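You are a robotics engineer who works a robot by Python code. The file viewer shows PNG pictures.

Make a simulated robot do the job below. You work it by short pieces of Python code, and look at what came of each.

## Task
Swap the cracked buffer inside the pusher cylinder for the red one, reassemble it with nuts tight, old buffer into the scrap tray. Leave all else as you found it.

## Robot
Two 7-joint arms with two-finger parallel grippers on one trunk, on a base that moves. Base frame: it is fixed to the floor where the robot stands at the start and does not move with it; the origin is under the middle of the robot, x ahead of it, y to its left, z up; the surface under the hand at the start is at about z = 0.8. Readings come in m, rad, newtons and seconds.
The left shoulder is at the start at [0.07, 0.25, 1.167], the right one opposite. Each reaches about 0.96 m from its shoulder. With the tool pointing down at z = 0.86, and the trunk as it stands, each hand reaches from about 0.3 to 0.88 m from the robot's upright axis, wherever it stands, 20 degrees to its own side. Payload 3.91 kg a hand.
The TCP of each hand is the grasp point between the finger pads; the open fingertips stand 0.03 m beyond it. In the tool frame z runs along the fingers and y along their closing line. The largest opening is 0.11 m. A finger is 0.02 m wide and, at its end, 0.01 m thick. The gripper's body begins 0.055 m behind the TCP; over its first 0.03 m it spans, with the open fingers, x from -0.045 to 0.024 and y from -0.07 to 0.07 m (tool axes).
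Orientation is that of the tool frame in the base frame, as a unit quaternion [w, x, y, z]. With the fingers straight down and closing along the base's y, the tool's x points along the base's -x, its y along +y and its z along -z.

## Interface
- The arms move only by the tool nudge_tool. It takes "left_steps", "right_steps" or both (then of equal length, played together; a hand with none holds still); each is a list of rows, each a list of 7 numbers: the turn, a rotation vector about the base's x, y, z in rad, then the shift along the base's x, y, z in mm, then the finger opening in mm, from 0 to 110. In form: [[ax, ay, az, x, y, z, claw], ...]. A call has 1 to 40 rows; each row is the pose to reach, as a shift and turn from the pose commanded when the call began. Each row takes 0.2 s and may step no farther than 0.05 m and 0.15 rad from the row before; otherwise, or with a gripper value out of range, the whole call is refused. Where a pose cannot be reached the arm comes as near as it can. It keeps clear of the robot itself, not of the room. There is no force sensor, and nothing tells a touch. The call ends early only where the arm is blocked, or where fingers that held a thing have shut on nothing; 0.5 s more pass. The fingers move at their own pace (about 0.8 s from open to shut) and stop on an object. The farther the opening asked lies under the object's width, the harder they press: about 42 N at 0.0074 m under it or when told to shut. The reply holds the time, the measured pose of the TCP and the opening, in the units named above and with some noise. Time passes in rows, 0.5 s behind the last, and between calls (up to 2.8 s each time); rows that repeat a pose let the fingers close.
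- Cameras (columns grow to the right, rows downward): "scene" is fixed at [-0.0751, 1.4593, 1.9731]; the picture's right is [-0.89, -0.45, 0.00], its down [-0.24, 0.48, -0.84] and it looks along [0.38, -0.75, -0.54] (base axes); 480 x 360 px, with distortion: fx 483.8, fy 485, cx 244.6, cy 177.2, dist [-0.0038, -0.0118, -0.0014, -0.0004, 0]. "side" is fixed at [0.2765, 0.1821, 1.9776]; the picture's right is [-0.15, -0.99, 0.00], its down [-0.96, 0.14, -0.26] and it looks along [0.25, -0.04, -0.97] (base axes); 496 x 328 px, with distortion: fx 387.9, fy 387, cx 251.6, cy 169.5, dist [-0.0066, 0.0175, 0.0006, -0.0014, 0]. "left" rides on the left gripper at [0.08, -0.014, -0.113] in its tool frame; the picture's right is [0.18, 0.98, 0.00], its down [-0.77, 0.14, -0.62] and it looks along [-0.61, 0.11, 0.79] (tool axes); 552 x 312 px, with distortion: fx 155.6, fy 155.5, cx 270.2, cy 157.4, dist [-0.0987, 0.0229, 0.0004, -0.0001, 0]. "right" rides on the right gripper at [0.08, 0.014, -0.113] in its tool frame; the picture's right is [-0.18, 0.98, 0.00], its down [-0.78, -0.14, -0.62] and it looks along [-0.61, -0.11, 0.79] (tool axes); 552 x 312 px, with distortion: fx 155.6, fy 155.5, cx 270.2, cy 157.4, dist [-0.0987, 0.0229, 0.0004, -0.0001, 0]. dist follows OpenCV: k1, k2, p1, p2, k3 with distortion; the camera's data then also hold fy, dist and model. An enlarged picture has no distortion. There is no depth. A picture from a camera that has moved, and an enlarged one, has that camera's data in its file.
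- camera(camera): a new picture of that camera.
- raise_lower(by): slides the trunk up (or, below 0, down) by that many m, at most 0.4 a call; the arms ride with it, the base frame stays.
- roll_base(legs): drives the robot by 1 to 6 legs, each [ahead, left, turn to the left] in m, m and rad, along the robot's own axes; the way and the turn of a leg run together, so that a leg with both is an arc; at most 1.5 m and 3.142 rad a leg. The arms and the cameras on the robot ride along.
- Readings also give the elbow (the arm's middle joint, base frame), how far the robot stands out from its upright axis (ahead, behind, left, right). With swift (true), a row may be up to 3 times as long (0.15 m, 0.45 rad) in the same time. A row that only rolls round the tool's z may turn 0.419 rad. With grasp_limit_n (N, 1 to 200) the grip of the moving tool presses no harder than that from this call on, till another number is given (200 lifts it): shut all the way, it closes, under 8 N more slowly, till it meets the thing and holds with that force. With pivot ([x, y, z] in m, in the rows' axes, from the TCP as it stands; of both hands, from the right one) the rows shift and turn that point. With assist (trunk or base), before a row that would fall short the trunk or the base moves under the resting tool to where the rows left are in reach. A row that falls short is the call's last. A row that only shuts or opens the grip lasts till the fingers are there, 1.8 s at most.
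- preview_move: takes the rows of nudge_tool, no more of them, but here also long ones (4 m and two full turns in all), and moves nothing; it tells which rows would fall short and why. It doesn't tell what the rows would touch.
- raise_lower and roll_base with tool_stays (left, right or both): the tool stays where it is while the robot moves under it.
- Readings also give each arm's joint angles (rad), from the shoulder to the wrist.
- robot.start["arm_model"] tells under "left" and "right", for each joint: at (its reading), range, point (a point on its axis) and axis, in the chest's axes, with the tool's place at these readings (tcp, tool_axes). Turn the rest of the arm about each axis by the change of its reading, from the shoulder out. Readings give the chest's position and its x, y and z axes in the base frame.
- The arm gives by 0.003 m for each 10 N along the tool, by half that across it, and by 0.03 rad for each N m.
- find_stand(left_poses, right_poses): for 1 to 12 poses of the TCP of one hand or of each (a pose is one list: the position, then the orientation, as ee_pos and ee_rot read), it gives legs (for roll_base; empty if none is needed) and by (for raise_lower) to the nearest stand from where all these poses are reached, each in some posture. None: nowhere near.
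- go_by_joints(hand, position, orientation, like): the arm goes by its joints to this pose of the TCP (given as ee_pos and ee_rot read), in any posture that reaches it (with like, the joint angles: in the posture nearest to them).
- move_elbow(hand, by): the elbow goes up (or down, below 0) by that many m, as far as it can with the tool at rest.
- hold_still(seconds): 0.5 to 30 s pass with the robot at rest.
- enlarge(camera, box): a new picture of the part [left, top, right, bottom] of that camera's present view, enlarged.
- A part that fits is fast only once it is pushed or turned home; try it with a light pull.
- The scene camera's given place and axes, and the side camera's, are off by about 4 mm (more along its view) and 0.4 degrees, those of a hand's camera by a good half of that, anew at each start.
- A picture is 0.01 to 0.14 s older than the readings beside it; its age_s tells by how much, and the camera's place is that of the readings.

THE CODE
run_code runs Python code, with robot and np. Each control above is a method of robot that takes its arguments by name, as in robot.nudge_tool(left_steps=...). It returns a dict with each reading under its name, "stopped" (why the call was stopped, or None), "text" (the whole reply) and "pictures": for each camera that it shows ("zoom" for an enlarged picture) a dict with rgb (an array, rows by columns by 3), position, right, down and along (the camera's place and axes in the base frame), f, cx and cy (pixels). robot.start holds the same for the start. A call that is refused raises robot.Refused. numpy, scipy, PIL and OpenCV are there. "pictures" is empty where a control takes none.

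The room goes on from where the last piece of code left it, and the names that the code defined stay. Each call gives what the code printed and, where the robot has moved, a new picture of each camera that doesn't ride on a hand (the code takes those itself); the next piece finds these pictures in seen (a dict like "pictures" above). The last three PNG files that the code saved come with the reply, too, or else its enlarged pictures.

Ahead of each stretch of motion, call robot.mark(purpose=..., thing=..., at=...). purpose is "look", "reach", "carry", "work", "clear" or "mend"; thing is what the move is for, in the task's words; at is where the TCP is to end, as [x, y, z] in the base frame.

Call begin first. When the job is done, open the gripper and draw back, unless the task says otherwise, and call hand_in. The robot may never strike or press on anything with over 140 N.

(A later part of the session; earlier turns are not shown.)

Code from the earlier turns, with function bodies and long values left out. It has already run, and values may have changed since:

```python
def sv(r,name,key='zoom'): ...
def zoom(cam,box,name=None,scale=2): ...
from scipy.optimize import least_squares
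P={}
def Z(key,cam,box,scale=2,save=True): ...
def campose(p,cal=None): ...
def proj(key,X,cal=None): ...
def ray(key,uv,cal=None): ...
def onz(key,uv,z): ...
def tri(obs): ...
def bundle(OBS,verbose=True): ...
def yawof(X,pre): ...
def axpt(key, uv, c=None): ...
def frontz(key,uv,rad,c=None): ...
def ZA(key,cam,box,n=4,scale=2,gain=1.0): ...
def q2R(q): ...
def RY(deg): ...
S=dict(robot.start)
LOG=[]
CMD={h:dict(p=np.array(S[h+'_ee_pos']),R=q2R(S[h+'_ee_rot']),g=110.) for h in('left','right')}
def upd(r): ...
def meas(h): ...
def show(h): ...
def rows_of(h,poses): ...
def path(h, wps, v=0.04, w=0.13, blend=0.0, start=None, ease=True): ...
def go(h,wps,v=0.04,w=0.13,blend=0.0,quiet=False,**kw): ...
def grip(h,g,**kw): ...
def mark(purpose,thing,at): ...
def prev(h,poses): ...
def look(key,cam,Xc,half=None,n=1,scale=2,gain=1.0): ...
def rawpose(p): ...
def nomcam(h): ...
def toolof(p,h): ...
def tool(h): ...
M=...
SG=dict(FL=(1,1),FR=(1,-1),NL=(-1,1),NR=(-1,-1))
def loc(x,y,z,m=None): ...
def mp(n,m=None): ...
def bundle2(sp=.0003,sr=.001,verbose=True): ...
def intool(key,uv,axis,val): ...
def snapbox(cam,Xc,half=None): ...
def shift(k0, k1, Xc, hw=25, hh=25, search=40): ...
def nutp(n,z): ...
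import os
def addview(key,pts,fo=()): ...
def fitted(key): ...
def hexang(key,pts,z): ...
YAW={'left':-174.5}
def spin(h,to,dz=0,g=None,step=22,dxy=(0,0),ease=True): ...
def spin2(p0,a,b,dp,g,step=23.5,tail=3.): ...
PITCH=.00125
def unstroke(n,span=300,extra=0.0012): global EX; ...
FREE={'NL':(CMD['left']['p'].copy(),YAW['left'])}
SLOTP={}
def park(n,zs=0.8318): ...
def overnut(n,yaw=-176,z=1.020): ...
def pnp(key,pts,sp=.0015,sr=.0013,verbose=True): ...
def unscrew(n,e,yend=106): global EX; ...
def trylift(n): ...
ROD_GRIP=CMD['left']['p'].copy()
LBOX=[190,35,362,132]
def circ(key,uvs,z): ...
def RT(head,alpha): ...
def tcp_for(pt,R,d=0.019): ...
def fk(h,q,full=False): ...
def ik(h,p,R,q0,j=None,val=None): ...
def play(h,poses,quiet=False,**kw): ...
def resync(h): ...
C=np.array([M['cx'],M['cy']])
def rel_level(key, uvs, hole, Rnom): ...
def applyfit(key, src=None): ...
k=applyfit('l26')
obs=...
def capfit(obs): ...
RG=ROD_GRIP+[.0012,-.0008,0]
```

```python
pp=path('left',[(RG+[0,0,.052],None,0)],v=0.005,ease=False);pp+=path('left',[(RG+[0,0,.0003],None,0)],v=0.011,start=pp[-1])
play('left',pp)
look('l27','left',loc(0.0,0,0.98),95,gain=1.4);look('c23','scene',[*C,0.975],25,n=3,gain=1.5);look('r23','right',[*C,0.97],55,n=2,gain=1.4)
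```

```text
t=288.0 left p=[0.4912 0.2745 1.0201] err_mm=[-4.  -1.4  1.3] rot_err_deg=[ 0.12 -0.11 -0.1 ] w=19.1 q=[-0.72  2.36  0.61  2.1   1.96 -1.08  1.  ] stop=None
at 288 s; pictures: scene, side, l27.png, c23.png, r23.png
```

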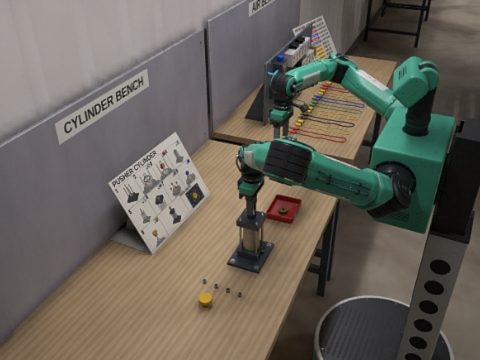

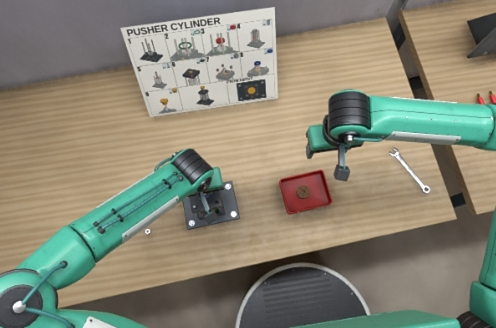

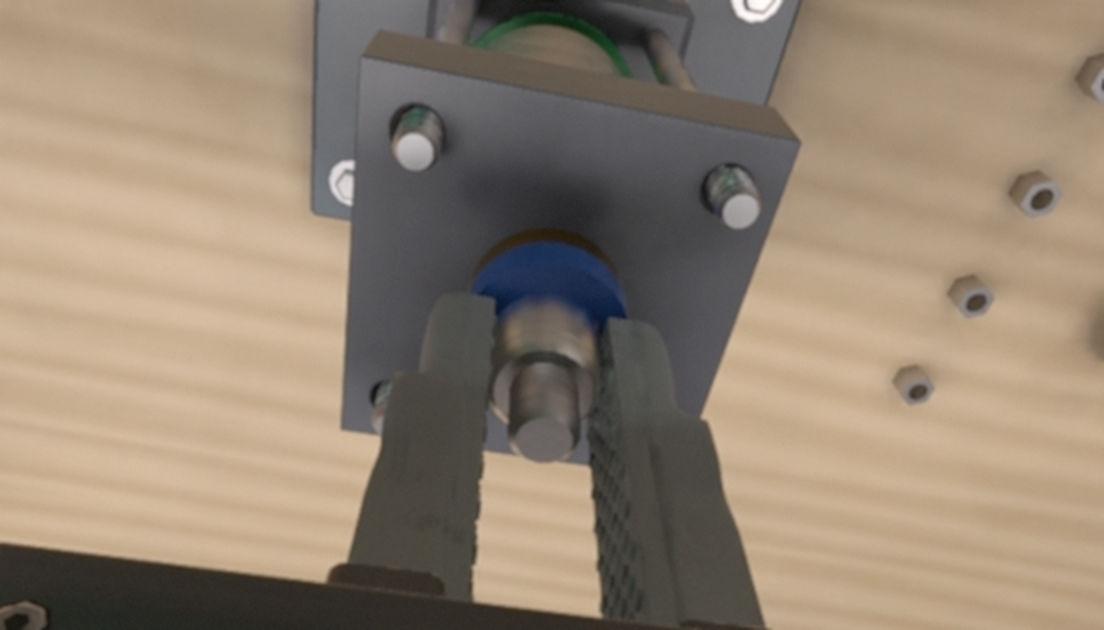

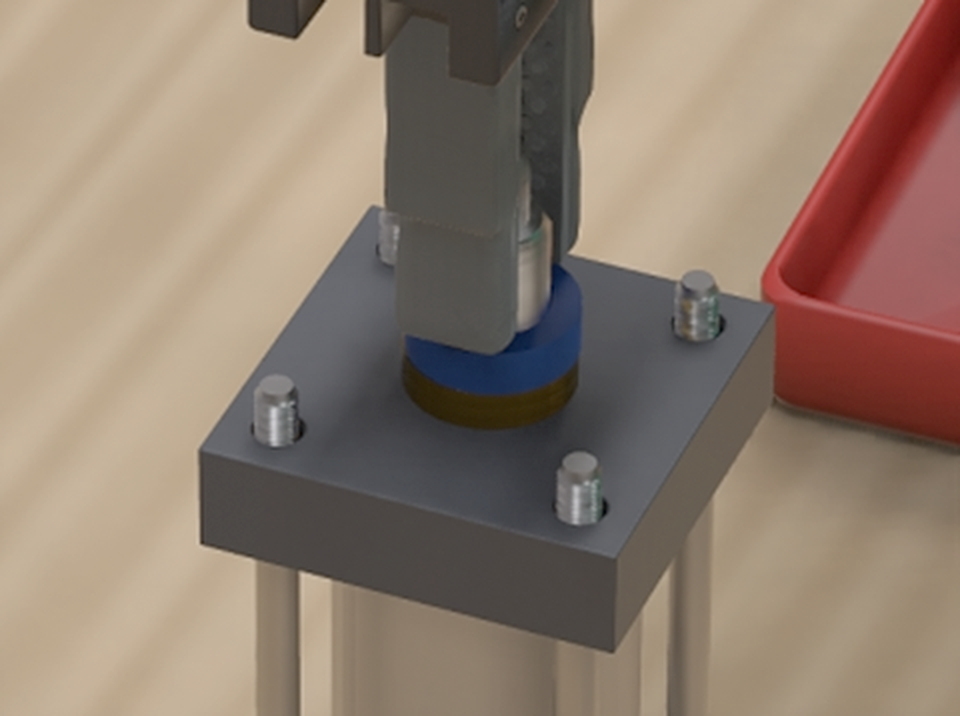

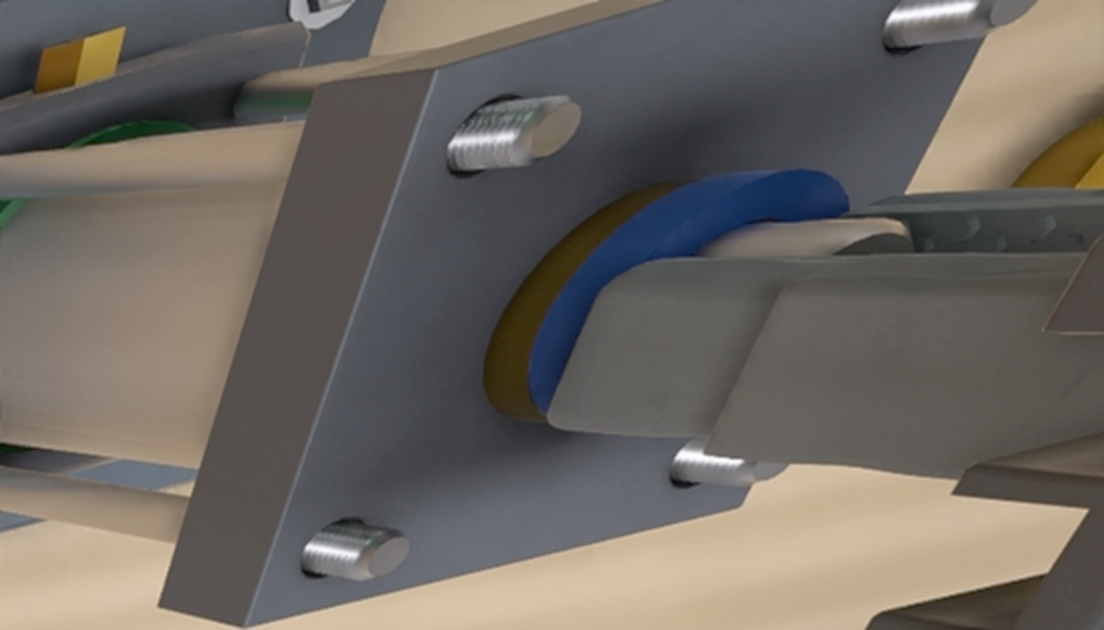

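```python
pnp('l27',dict(tNR=(414,151),tNL=(739,212),bFR=(349,185)),sp=.001,sr=.0008);k=applyfit('l27')
pnp('r23',dict(tNR=(554,129),tFR=(387,557)),sp=.001,sr=.0008);k2=applyfit('r23')
x=capfit([('c23','FL',.0397,(200,449)),('c23','FR',.0397,(371,205)),('c23','NL',.0397,(616,558)),('c23','NR',.0397,(775,304)),(k,'NR',.0397,(361,56)),(k,'NL',.0397,(800,143)),(k,'FR',.0397,(341,429)),(k2,'NR',.0397,(436,69)),(k2,'FR',.0397,(246,627))]);print(M['zc'])
NP={n:onz('cnuts',uv,.812) for n,uv in dict(NL=(777,458),FR=(635,407),FL=(493,353),NR=(354,299)).items()}
for n in NP:print(n,NP[n],NP[n]-SLOTP[n])
for n,uv in dict(FR=(1041,200),FL=(976,302),NR=(918,391)).items():print(n,onz(k,uv,.812))
```

```text
pnp res [-0.9  0.3  0.5 -0.8  1.   0.8] tcp [0.4927 0.2741 1.0191] tcp-cmd [-2.47 -1.76  0.31] tip [0.4927 0.2742 0.9891]
pnp res [-0.2  0.9  0.2 -1.2] tcp [ 0.5196 -0.0294  1.1404] tcp-cmd [-0.41  0.6   0.43] tip [ 0.5196 -0.0294  1.1104]
cap off mm [-0.026  -0.5944] z 0.9701572442569175 yaw off 0.06252208107258096 rms 1.0456257871018964
0.9699379297806345
NL [0.4385 0.4691 0.812 ] [-0.0015 -0.0009 -0.0198]
FR [0.4817 0.4697 0.812 ] [-0.0033 -0.0003 -0.0198]
FL [0.5264 0.4694 0.812 ] [-0.0036 -0.0006 -0.0198]
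NR [0.5713 0.4687 0.812 ] [-0.0037 -0.0013 -0.0198]
FR [0.482 0.468 0.812]
FL [0.5259 0.4679 0.812 ]
NR [0.5706 0.4671 0.812 ]
at 288 s; pictures: none, as the robot has not moved
```

```python
NBOX=[224,96,316,148]
def fetch(n,rod,yaw,open_now,thing):
    p=CMD['left']['p'];s=NP[n]*[1,1,0]+[.0027,.0004,.8316];y0=YAW['left']
    mark('clear',thing,p+[0,0,.05]);grip('left',open_now,quiet=True)
    f=lambda a:RY(y0+(60-y0)*a)
    pp=path('left',[(p+[0,0,.025],None,open_now),([p[0],p[1],1.072],f(.08),open_now),([(p[0]+s[0])/2,0.39,1.065],f(.45),24),([s[0],s[1],0.99],f(.8),23),(s+[0,0,.05],RY(60),23),(s,None,23)],blend=0.8,w=.145)
    mark('reach','nut',s);play('left',pp,quiet=True);grip('left',0);ZA('la','left',NBOX,2,gain=1.5)
    assert 0.0115<S['left_gripper_width']<0.0128
    t=FREE[rod][0]*[1,1,0]+[0.0003,-0.0003,1.0152];hi=1.075 if rod[1]=='R' else 1.055
    pp=path('left',[(s+[0,0,.03],None,0),([s[0],s[1]-.01,1.0],RY(80),0),([(t[0]+s[0])/2,0.39,hi],RY(95),0),([t[0],t[1],hi],RY(yaw),0),(t+[0,0,.012],None,0)],blend=0.9,w=.145,ease=False)+[(t+[0,0,d],RY(yaw),0) for d in(.005,.001,0)]
    mark('carry','nut',t-[0,0,.009]);play('left',pp);YAW['left']=yaw
    nutlook(rod)
def nutlook(rod):
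    ZA('lb','left',[200,62,340,141],2,gain=1.6);look('cb','scene',nutp(rod,.985),20,n=3,gain=1.5);look('rb','right',nutp(rod,.985),30,n=3,gain=1.5)
fetch('NL','NL',112,32,'piston rod')
```

```text
t=292.8 left p=[0.4386 0.4707 0.8315] err_mm=[-2.6  1.2 -0.1] rot_err_deg=[ 0.06 -0.1  -0.1 ] w=12.2 q=[-0.82  1.94  0.21  2.    1.54 -0.88  1.68] stop=None
t=295.7 left p=[0.4628 0.3041 1.0145] err_mm=[-1.3 -0.1 -0.7] rot_err_deg=[0.22 0.13 0.02] w=12.2 q=[-0.58  2.34  0.42  2.18  1.98 -1.    2.83] stop=None
at 296 s; pictures: scene, side, lb.png, cb.png, rb.png
```

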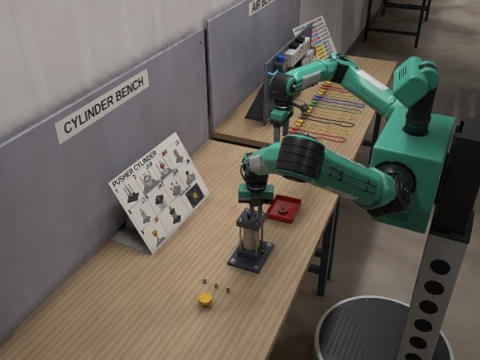

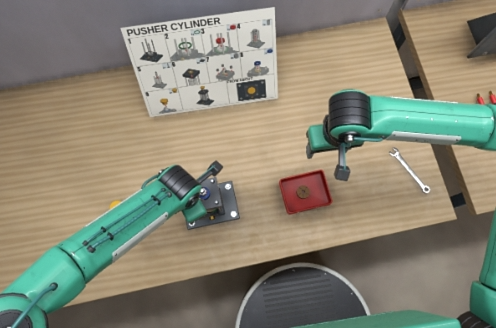

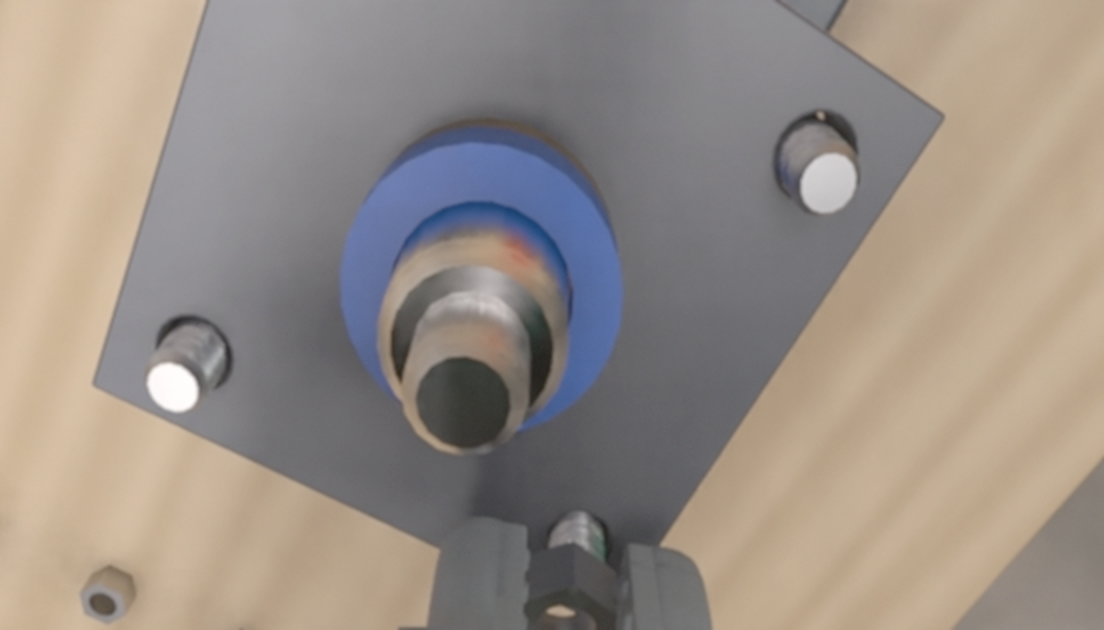

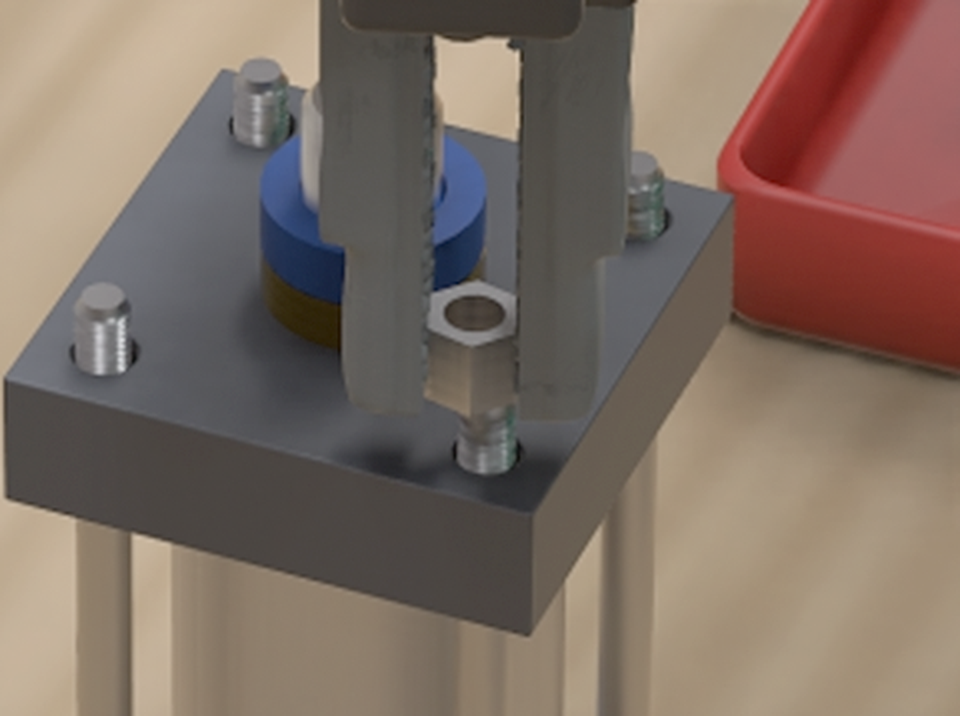

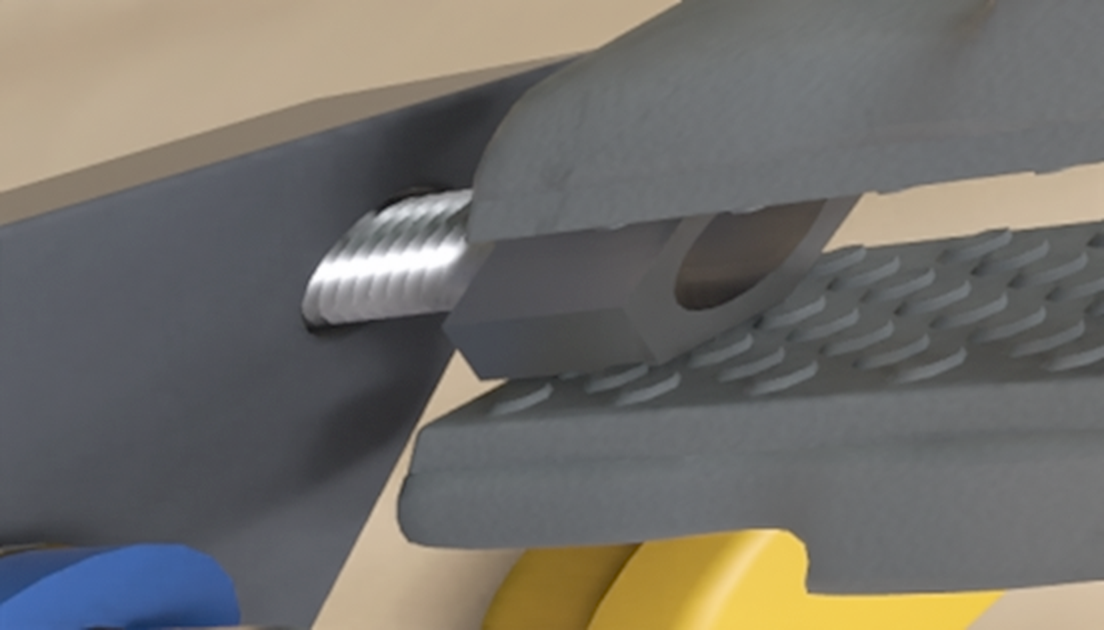

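```python
CAPM=dict(M,cx=x[0],cy=x[1],yaw=x[3])
def capc(n):return mp('c'+n,CAPM)
def nutlook(rod):
    ZA('lb','left',[170,55,370,168],2,gain=1.6);look('cb','scene',nutp(rod,.985),20,n=3,gain=1.5);ZA('la','left',NBOX,2,gain=1.7)
ZA('lb','left',[170,45,370,158],2,gain=1.6);ZA('la','left',[224,106,316,158],2,gain=1.7);NBOX=[224,106,316,158]
```

```text
at 296 s; pictures: lb.png, la.png
```

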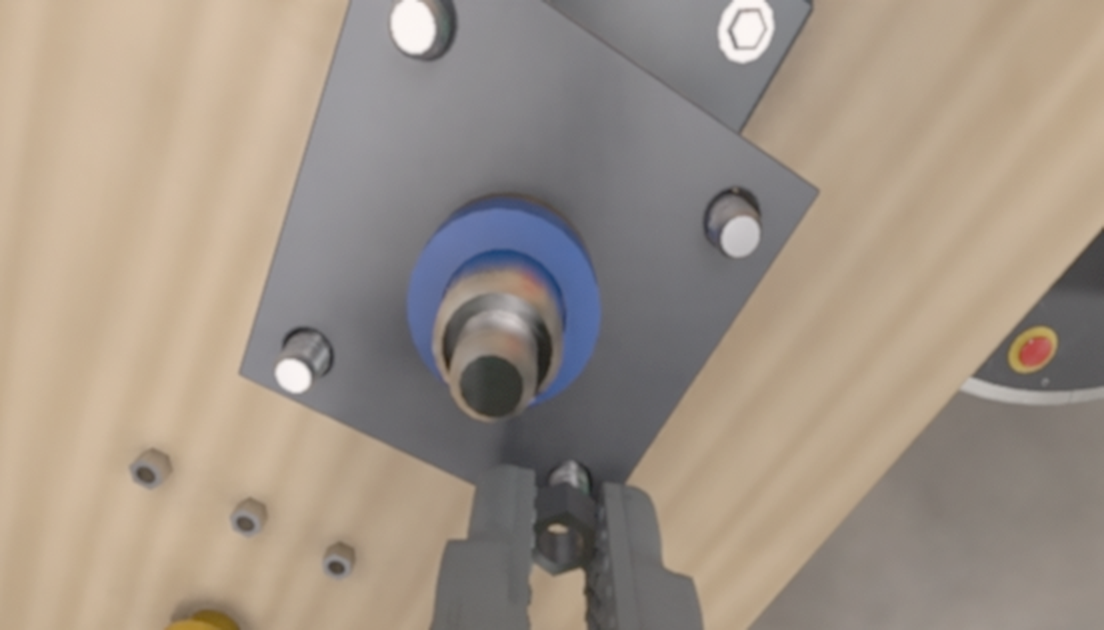

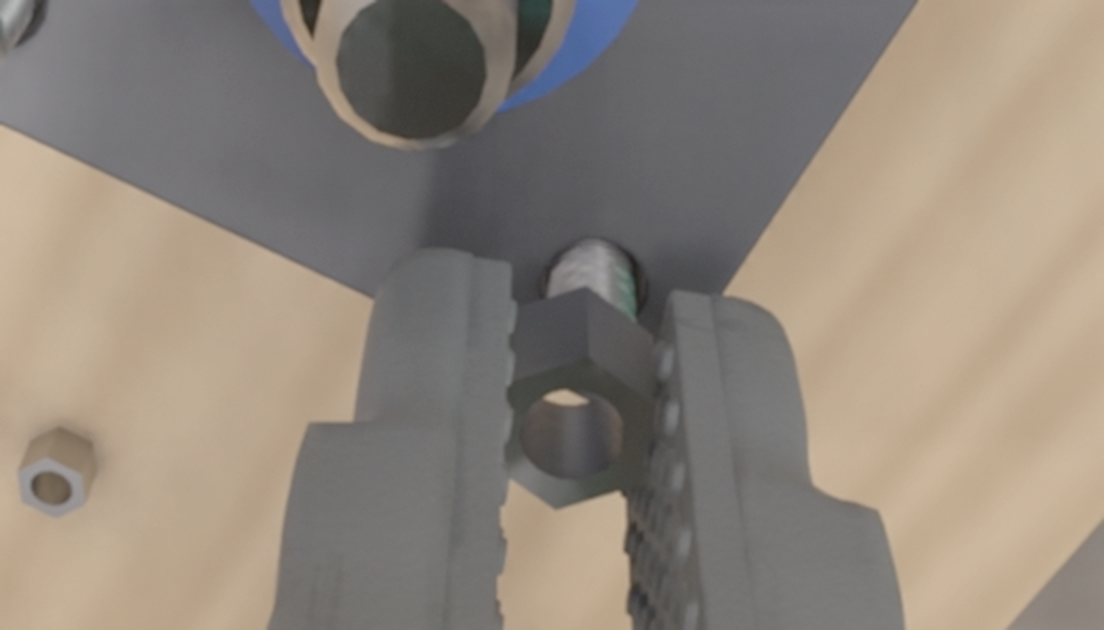

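```python
def nutpos(rod,pts,uv_l,uv_c):
    T,R=pnp('lb',pts);k=applyfit('la','lb');Xn,r=tri([(k,uv_l),('cb',uv_c)]);e=Xn-nutp(rod,M['zn']);print('nut top rel. seated',e*1000,r,'in tool',R.T@(Xn-T)*1000);return e
e=nutpos('NL',[('tNR',(739,236)),('tFL',(293,376)),('tFR',(413,25)),(capc('NR'),(821,190)),(capc('FL'),(238,374)),('bNR',(748,30))],(571,434),(474,313))
p=CMD['left']['p']-[e[0],e[1],0];ZS=p[2]-e[2];print('seat z',ZS)
mark('carry','nut onto its tie rod',[p[0],p[1],ZS+.005])
play('left',[(p-[0,0,.0005],RY(112),0),(np.array([p[0],p[1],ZS+.0112]),RY(112),0)])
nutlook('NL')
```

```text
pnp res [ 1.7 -0.2 -0.3 -1.  -0.3  0.4 -0.7  0.4  0.4  0.6 -1.1 -0.6] tcp [0.4627 0.3033 1.0141] tcp-cmd [-1.35 -0.89 -1.13] tip [0.4626 0.3035 0.9841]
nut top rel. seated [ 1.7516  0.8443 12.7002] [0.0394 0.0394] in tool [ 0.4112 -0.1322 19.2799]
seat z 1.0024997573692405
t=296.4 left p=[0.459  0.3033 1.0136] err_mm=[-3.3 -0.1 -0.1] rot_err_deg=[0.22 0.13 0.02] w=12.2 q=[-0.58  2.34  0.41  2.18  1.97 -1.    2.83] stop=None
at 296 s; pictures: scene, side, lb.png, cb.png, la.png
```

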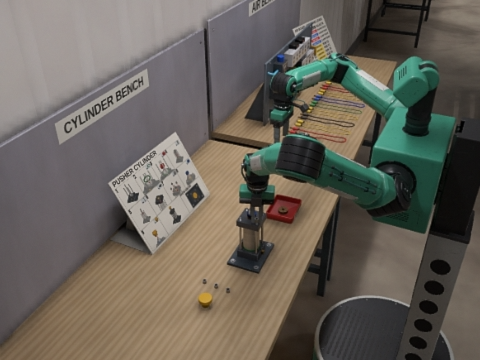

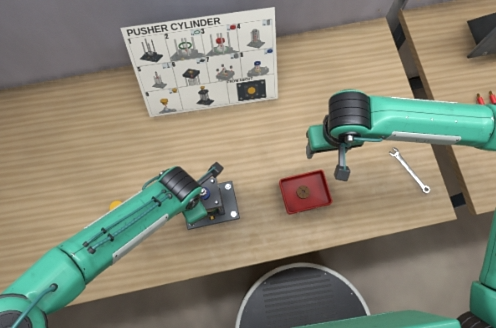

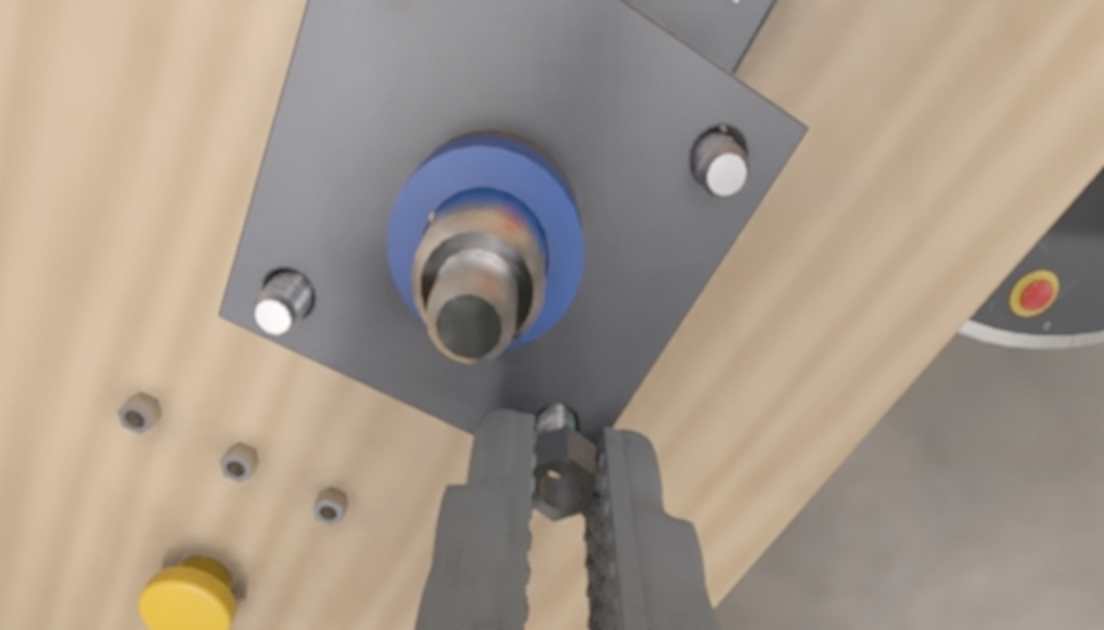

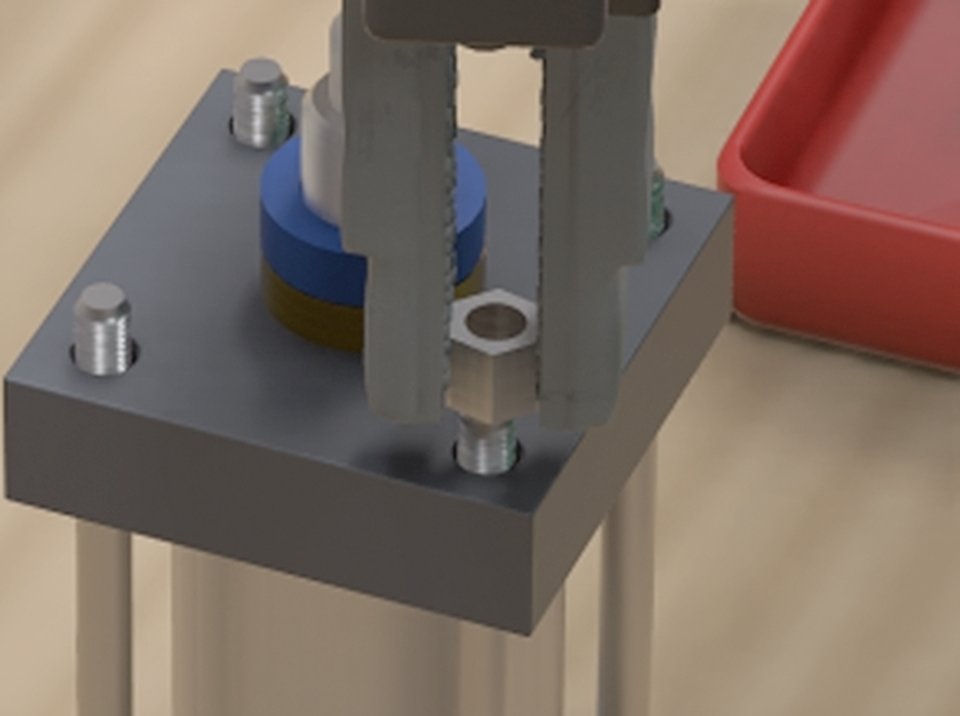

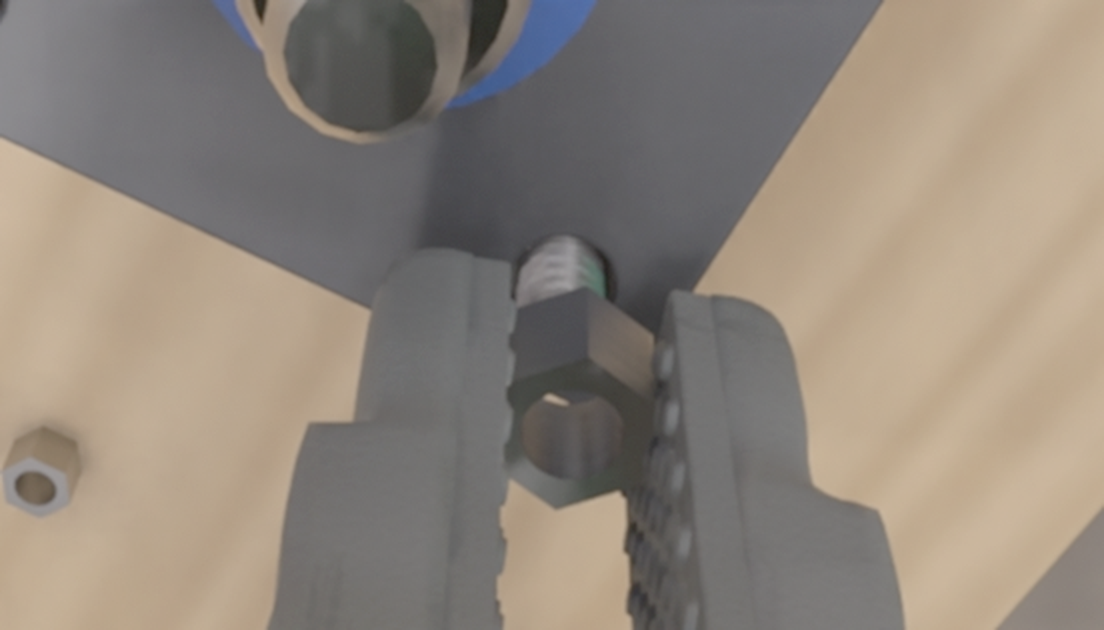

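```python
e=nutpos('NL',[('tNR',(727,174)),('tFL',(272,317)),(capc('NR'),(809,127)),(capc('FL'),(218,315))],(571,434),(496,321))
P['t0']=P['cb'];look('cb','scene',nutp('NL',.985),20,n=3,gain=1.5);print(shift('t0','cb',nutp('NL',.993),30,30,20))
for l in LOG[-6:]:print(l['t'],l['chest position'],l['chest axes'][2],l['right_ee_pos'])
p=CMD['left']['p']-np.array([e[0],e[1],0])*.65
play('left',[(p,RY(112),0)])
nutlook('NL')
```

```text
pnp res [ 0.  -0.4  0.1 -0.8 -0.1  0.4  0.1  0.9] tcp [0.4598 0.3027 1.0127] tcp-cmd [-2.51 -0.66 -1.02] tip [0.4597 0.3029 0.9827]
nut top rel. seated [-1.1196 -0.0049 11.7081] [0.0532 0.0532] in tool [ 0.6601 -0.0874 18.8845]
(array([0.0005, 0.0002]), 0.9994655251502991)
288.0 [0.006, 0.0022, 1.1727] [0.0041, 0.0011, 1.0] [0.5185, -0.0307, 1.1419]
289.1 [0.0037, 0.0004, 1.1719] [0.0038, 0.0008, 1.0] [0.5184, -0.0312, 1.1419]
292.2 [0.0044, 0.0017, 1.1714] [0.0035, 0.0014, 1.0] [0.5183, -0.0309, 1.1421]
292.8 [0.0044, 0.0018, 1.1714] [0.0035, 0.0014, 1.0] [0.5184, -0.0309, 1.142]
295.7 [0.005, 0.0012, 1.173] [0.0038, 0.0008, 1.0] [0.5186, -0.0312, 1.1419]
296.4 [0.0047, 0.0013, 1.173] [0.0036, 0.0009, 1.0] [0.5183, -0.0311, 1.142]
t=297.0 left p=[0.4609 0.3038 1.0144] err_mm=[-2.1  0.4  0.7] rot_err_deg=[0.22 0.13 0.02] w=12.2 q=[-0.58  2.35  0.42  2.18  1.97 -1.    2.83] stop=None
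at 297 s; pictures: scene, side, lb.png, cb.png, la.png
```

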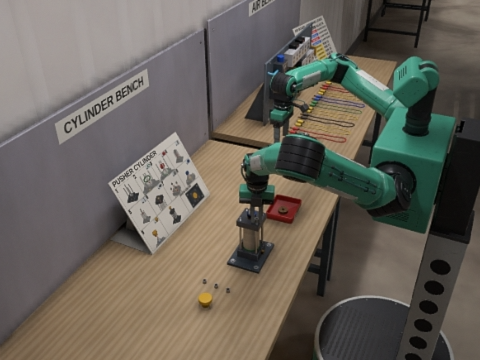

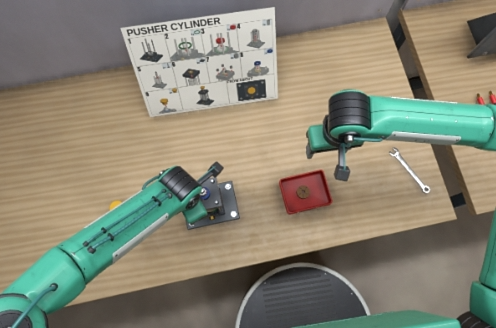

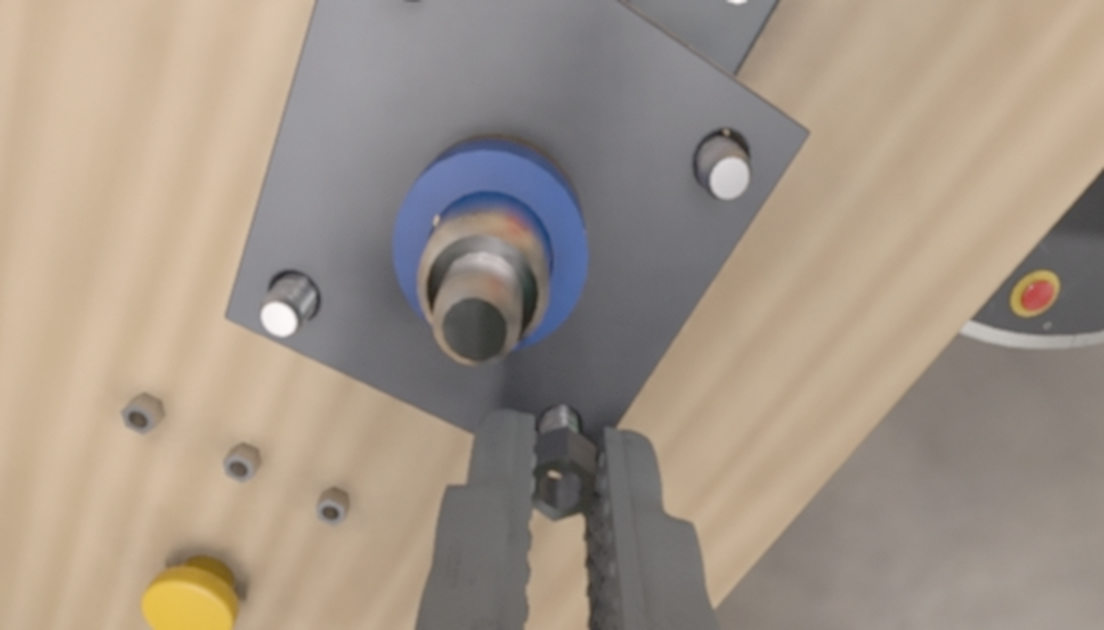

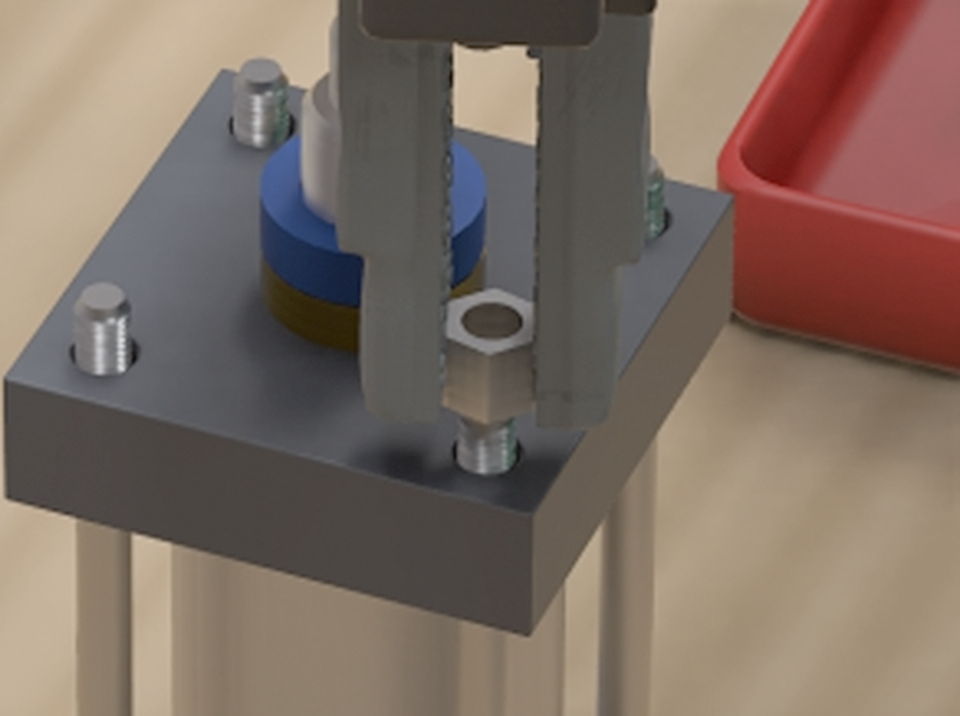

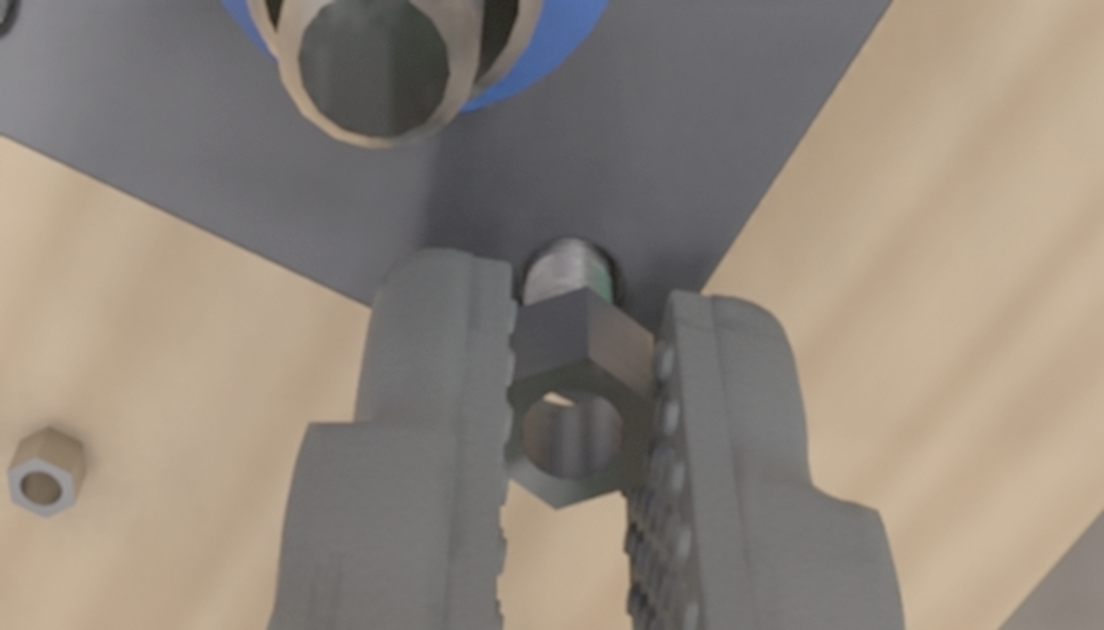

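```python
ZS=1.0021;p=CMD['left']['p']+[.0004,.0001,0]
mark('work','nut onto its thread',[p[0],p[1],ZS+.004])
play('left',[(np.array([p[0],p[1],ZS+d]),RY(112),0) for d in(.0103,.0088,.0072,.0056,.004)])
nutlook('NL');os.remove('lb.png')
```

```text
t=298.2 left p=[0.4607 0.3026 1.0067] err_mm=[-2.7 -0.9  0.6] rot_err_deg=[0.19 0.29 0.02] w=12.2 q=[-0.59  2.35  0.41  2.18  1.96 -0.98  2.84] stop=None
at 298 s; pictures: scene, side, cb.png, la.png
```

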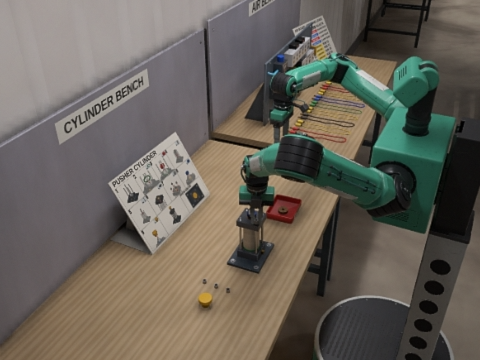

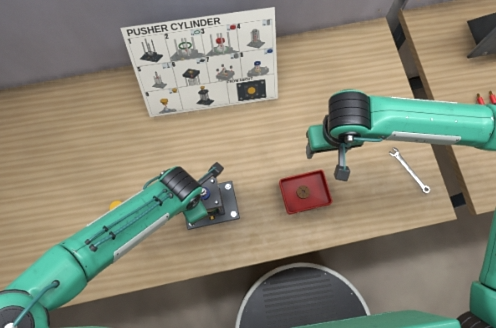

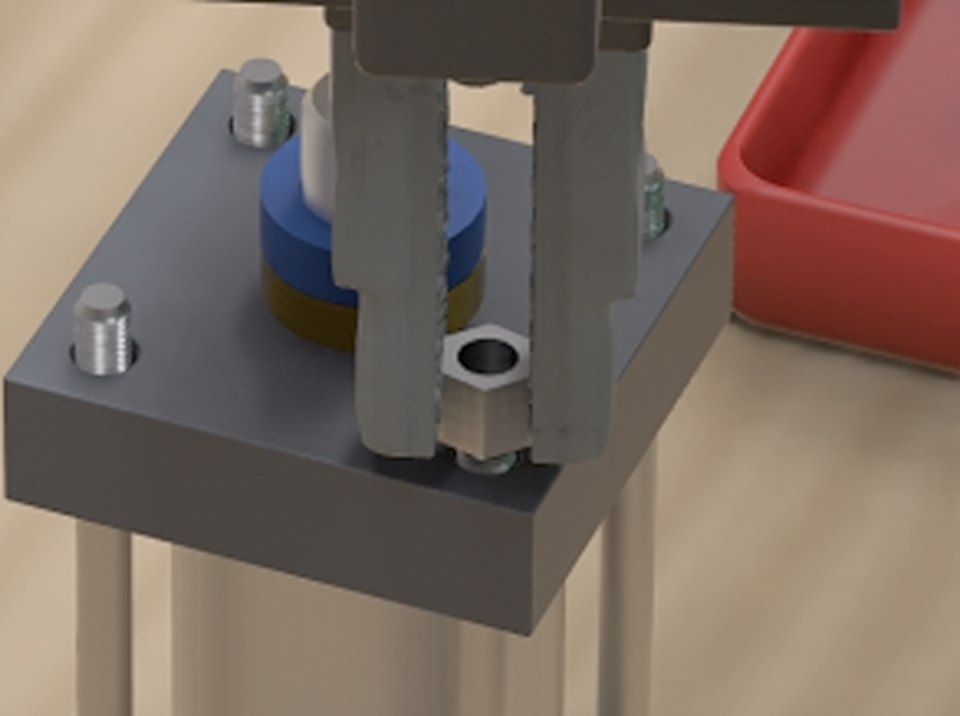

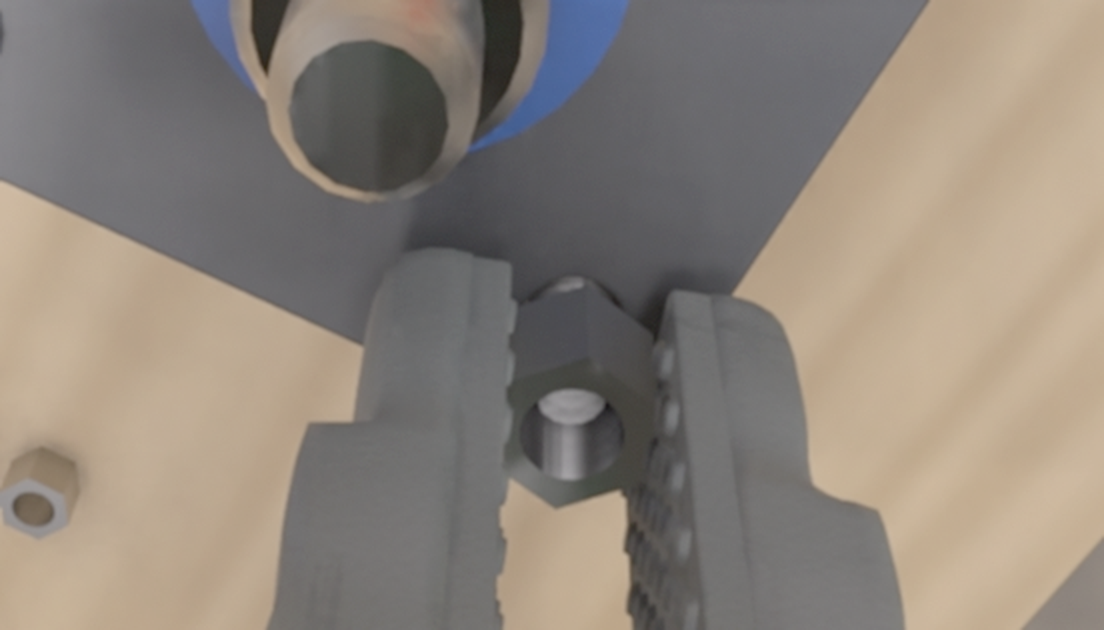

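```python
H0={};DONE={}
def startnut(rod,uv):
    global BX
    H0[rod]=axpt('cb',uv,nutp(rod,0))[0]-ZSEAT[rod];DONE[rod]=0;BX=snapbox('scene',nutp(rod,.985));ZA('t0','scene',BX,4);os.remove('t0.png');print('start height',H0[rod]*1000)
def nuth(rod):
    ZA('t1','scene',BX,4);os.remove('t1.png');s,sc=shift('t0','t1',nutp(rod,ZSEAT[rod]+H0[rod]-.0003),8,7,14);h=H0[rod]*1000+s[1];print(rod,'turned',DONE[rod],'height mm %.2f'%h,'side %.2f'%s[0],'score %.2f'%sc);return h
ZSEAT={n:axpt('c0',uv,nutp(n,0))[0] for n,uv in dict(FL=(339,297),FR=(418,187),NL=(532,347),NR=(607,231)).items()};print(ZSEAT)
def runstroke(rod,span=300,closed=False,dxy=(0,0),relax=0.,back=None):
    p=CMD['left']['p'];y=YAW['left'];dz=-PITCH*span/360;p1=p+[*dxy,dz];back=span if back is None else back
    pp=([] if closed else [(p,RY(y),0)])+spin2(p,y,y-span,[*dxy,dz],0,tail=4.)+[(p1,RY(y-span),20)]+spin2(p1,y-span,y-span+back,[0,0,relax],20)
    play('left',pp);DONE[rod]+=span;YAW['left']=y-span+back
startnut('NL',(487,356))
mark('work','nut',CMD['left']['p']-[0,0,.004])
runstroke('NL',closed=True,dxy=(.0002,-.0003),relax=.0003);h=nuth('NL')
nutlook('NL');os.remove('lb.png')
```

```text
{'FL': np.float64(0.9828), 'FR': np.float64(0.9818), 'NL': np.float64(0.9825), 'NR': np.float64(0.9827)}
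start height 4.7999999999999154
t=305.0 left p=[0.462  0.3035 1.0057] err_mm=[-1.6  0.3  0.3] rot_err_deg=[-0.06  0.32  0.43] w=20.2 q=[-0.58  2.37  0.38  2.18  1.98 -0.95  2.83] stop=None
NL turned 300 height mm 3.71 side -0.07 score 0.94
at 305 s; pictures: scene, side, cb.png, la.png
```

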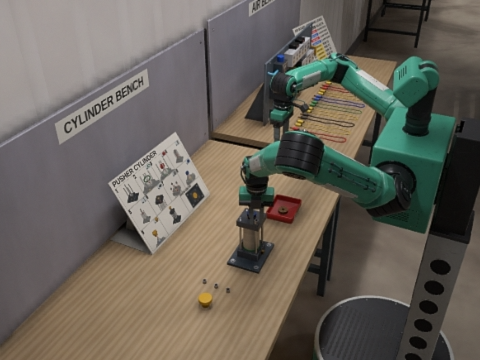

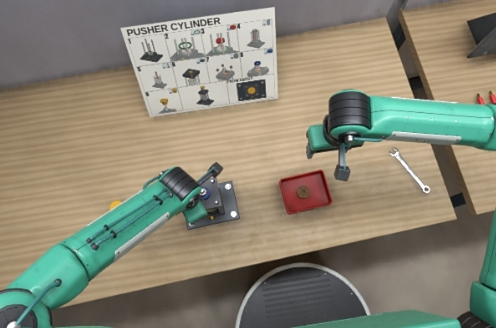

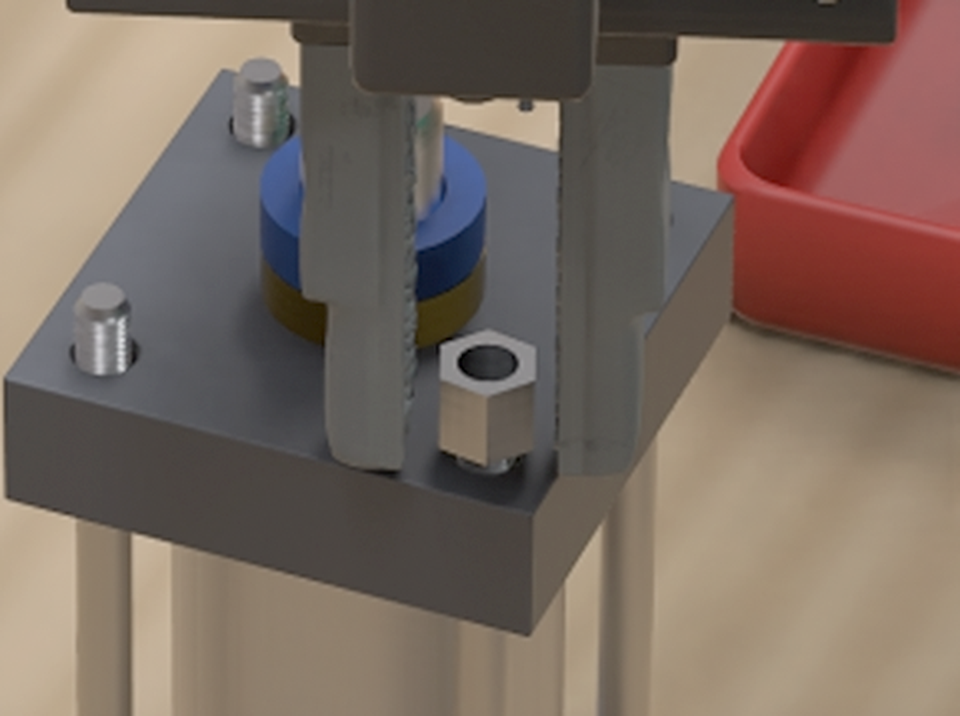

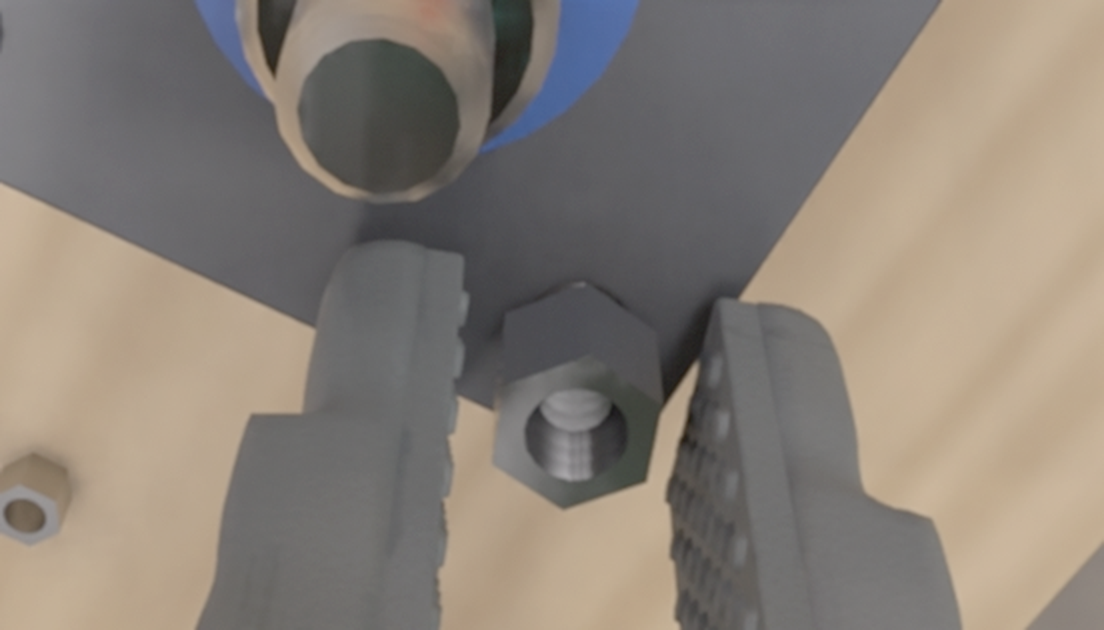

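```python
for i in range(3):
    runstroke('NL',relax=.0001);h1=nuth('NL');assert 0.75<h-h1<1.3;h=h1
nutlook('NL');os.remove('lb.png')
```

```text
t=312.4 left p=[0.4604 0.3026 1.0044] err_mm=[-3.2 -0.6 -0. ] rot_err_deg=[-0.09  0.06  0.17] w=20.2 q=[-0.57  2.39  0.36  2.18  2.   -0.92  2.82] stop=None
NL turned 600 height mm 2.73 side -0.07 score 0.98
t=319.6 left p=[0.4612 0.3035 1.0026] err_mm=[-2.4  0.3 -0.9] rot_err_deg=[-0.22  0.29  0.17] w=20.2 q=[-0.58  2.37  0.38  2.18  1.98 -0.94  2.82] stop=None
NL turned 900 height mm 1.89 side -0.09 score 0.86
t=327.1 left p=[0.4605 0.3027 1.0021] err_mm=[-3.1 -0.5 -0.4] rot_err_deg=[0.16 0.03 0.02] w=20.2 q=[-0.57  2.4   0.36  2.18  1.99 -0.92  2.82] stop=None
NL turned 1200 height mm 0.92 side -0.09 score 0.69
at 327 s; pictures: scene, side, cb.png, la.png
```

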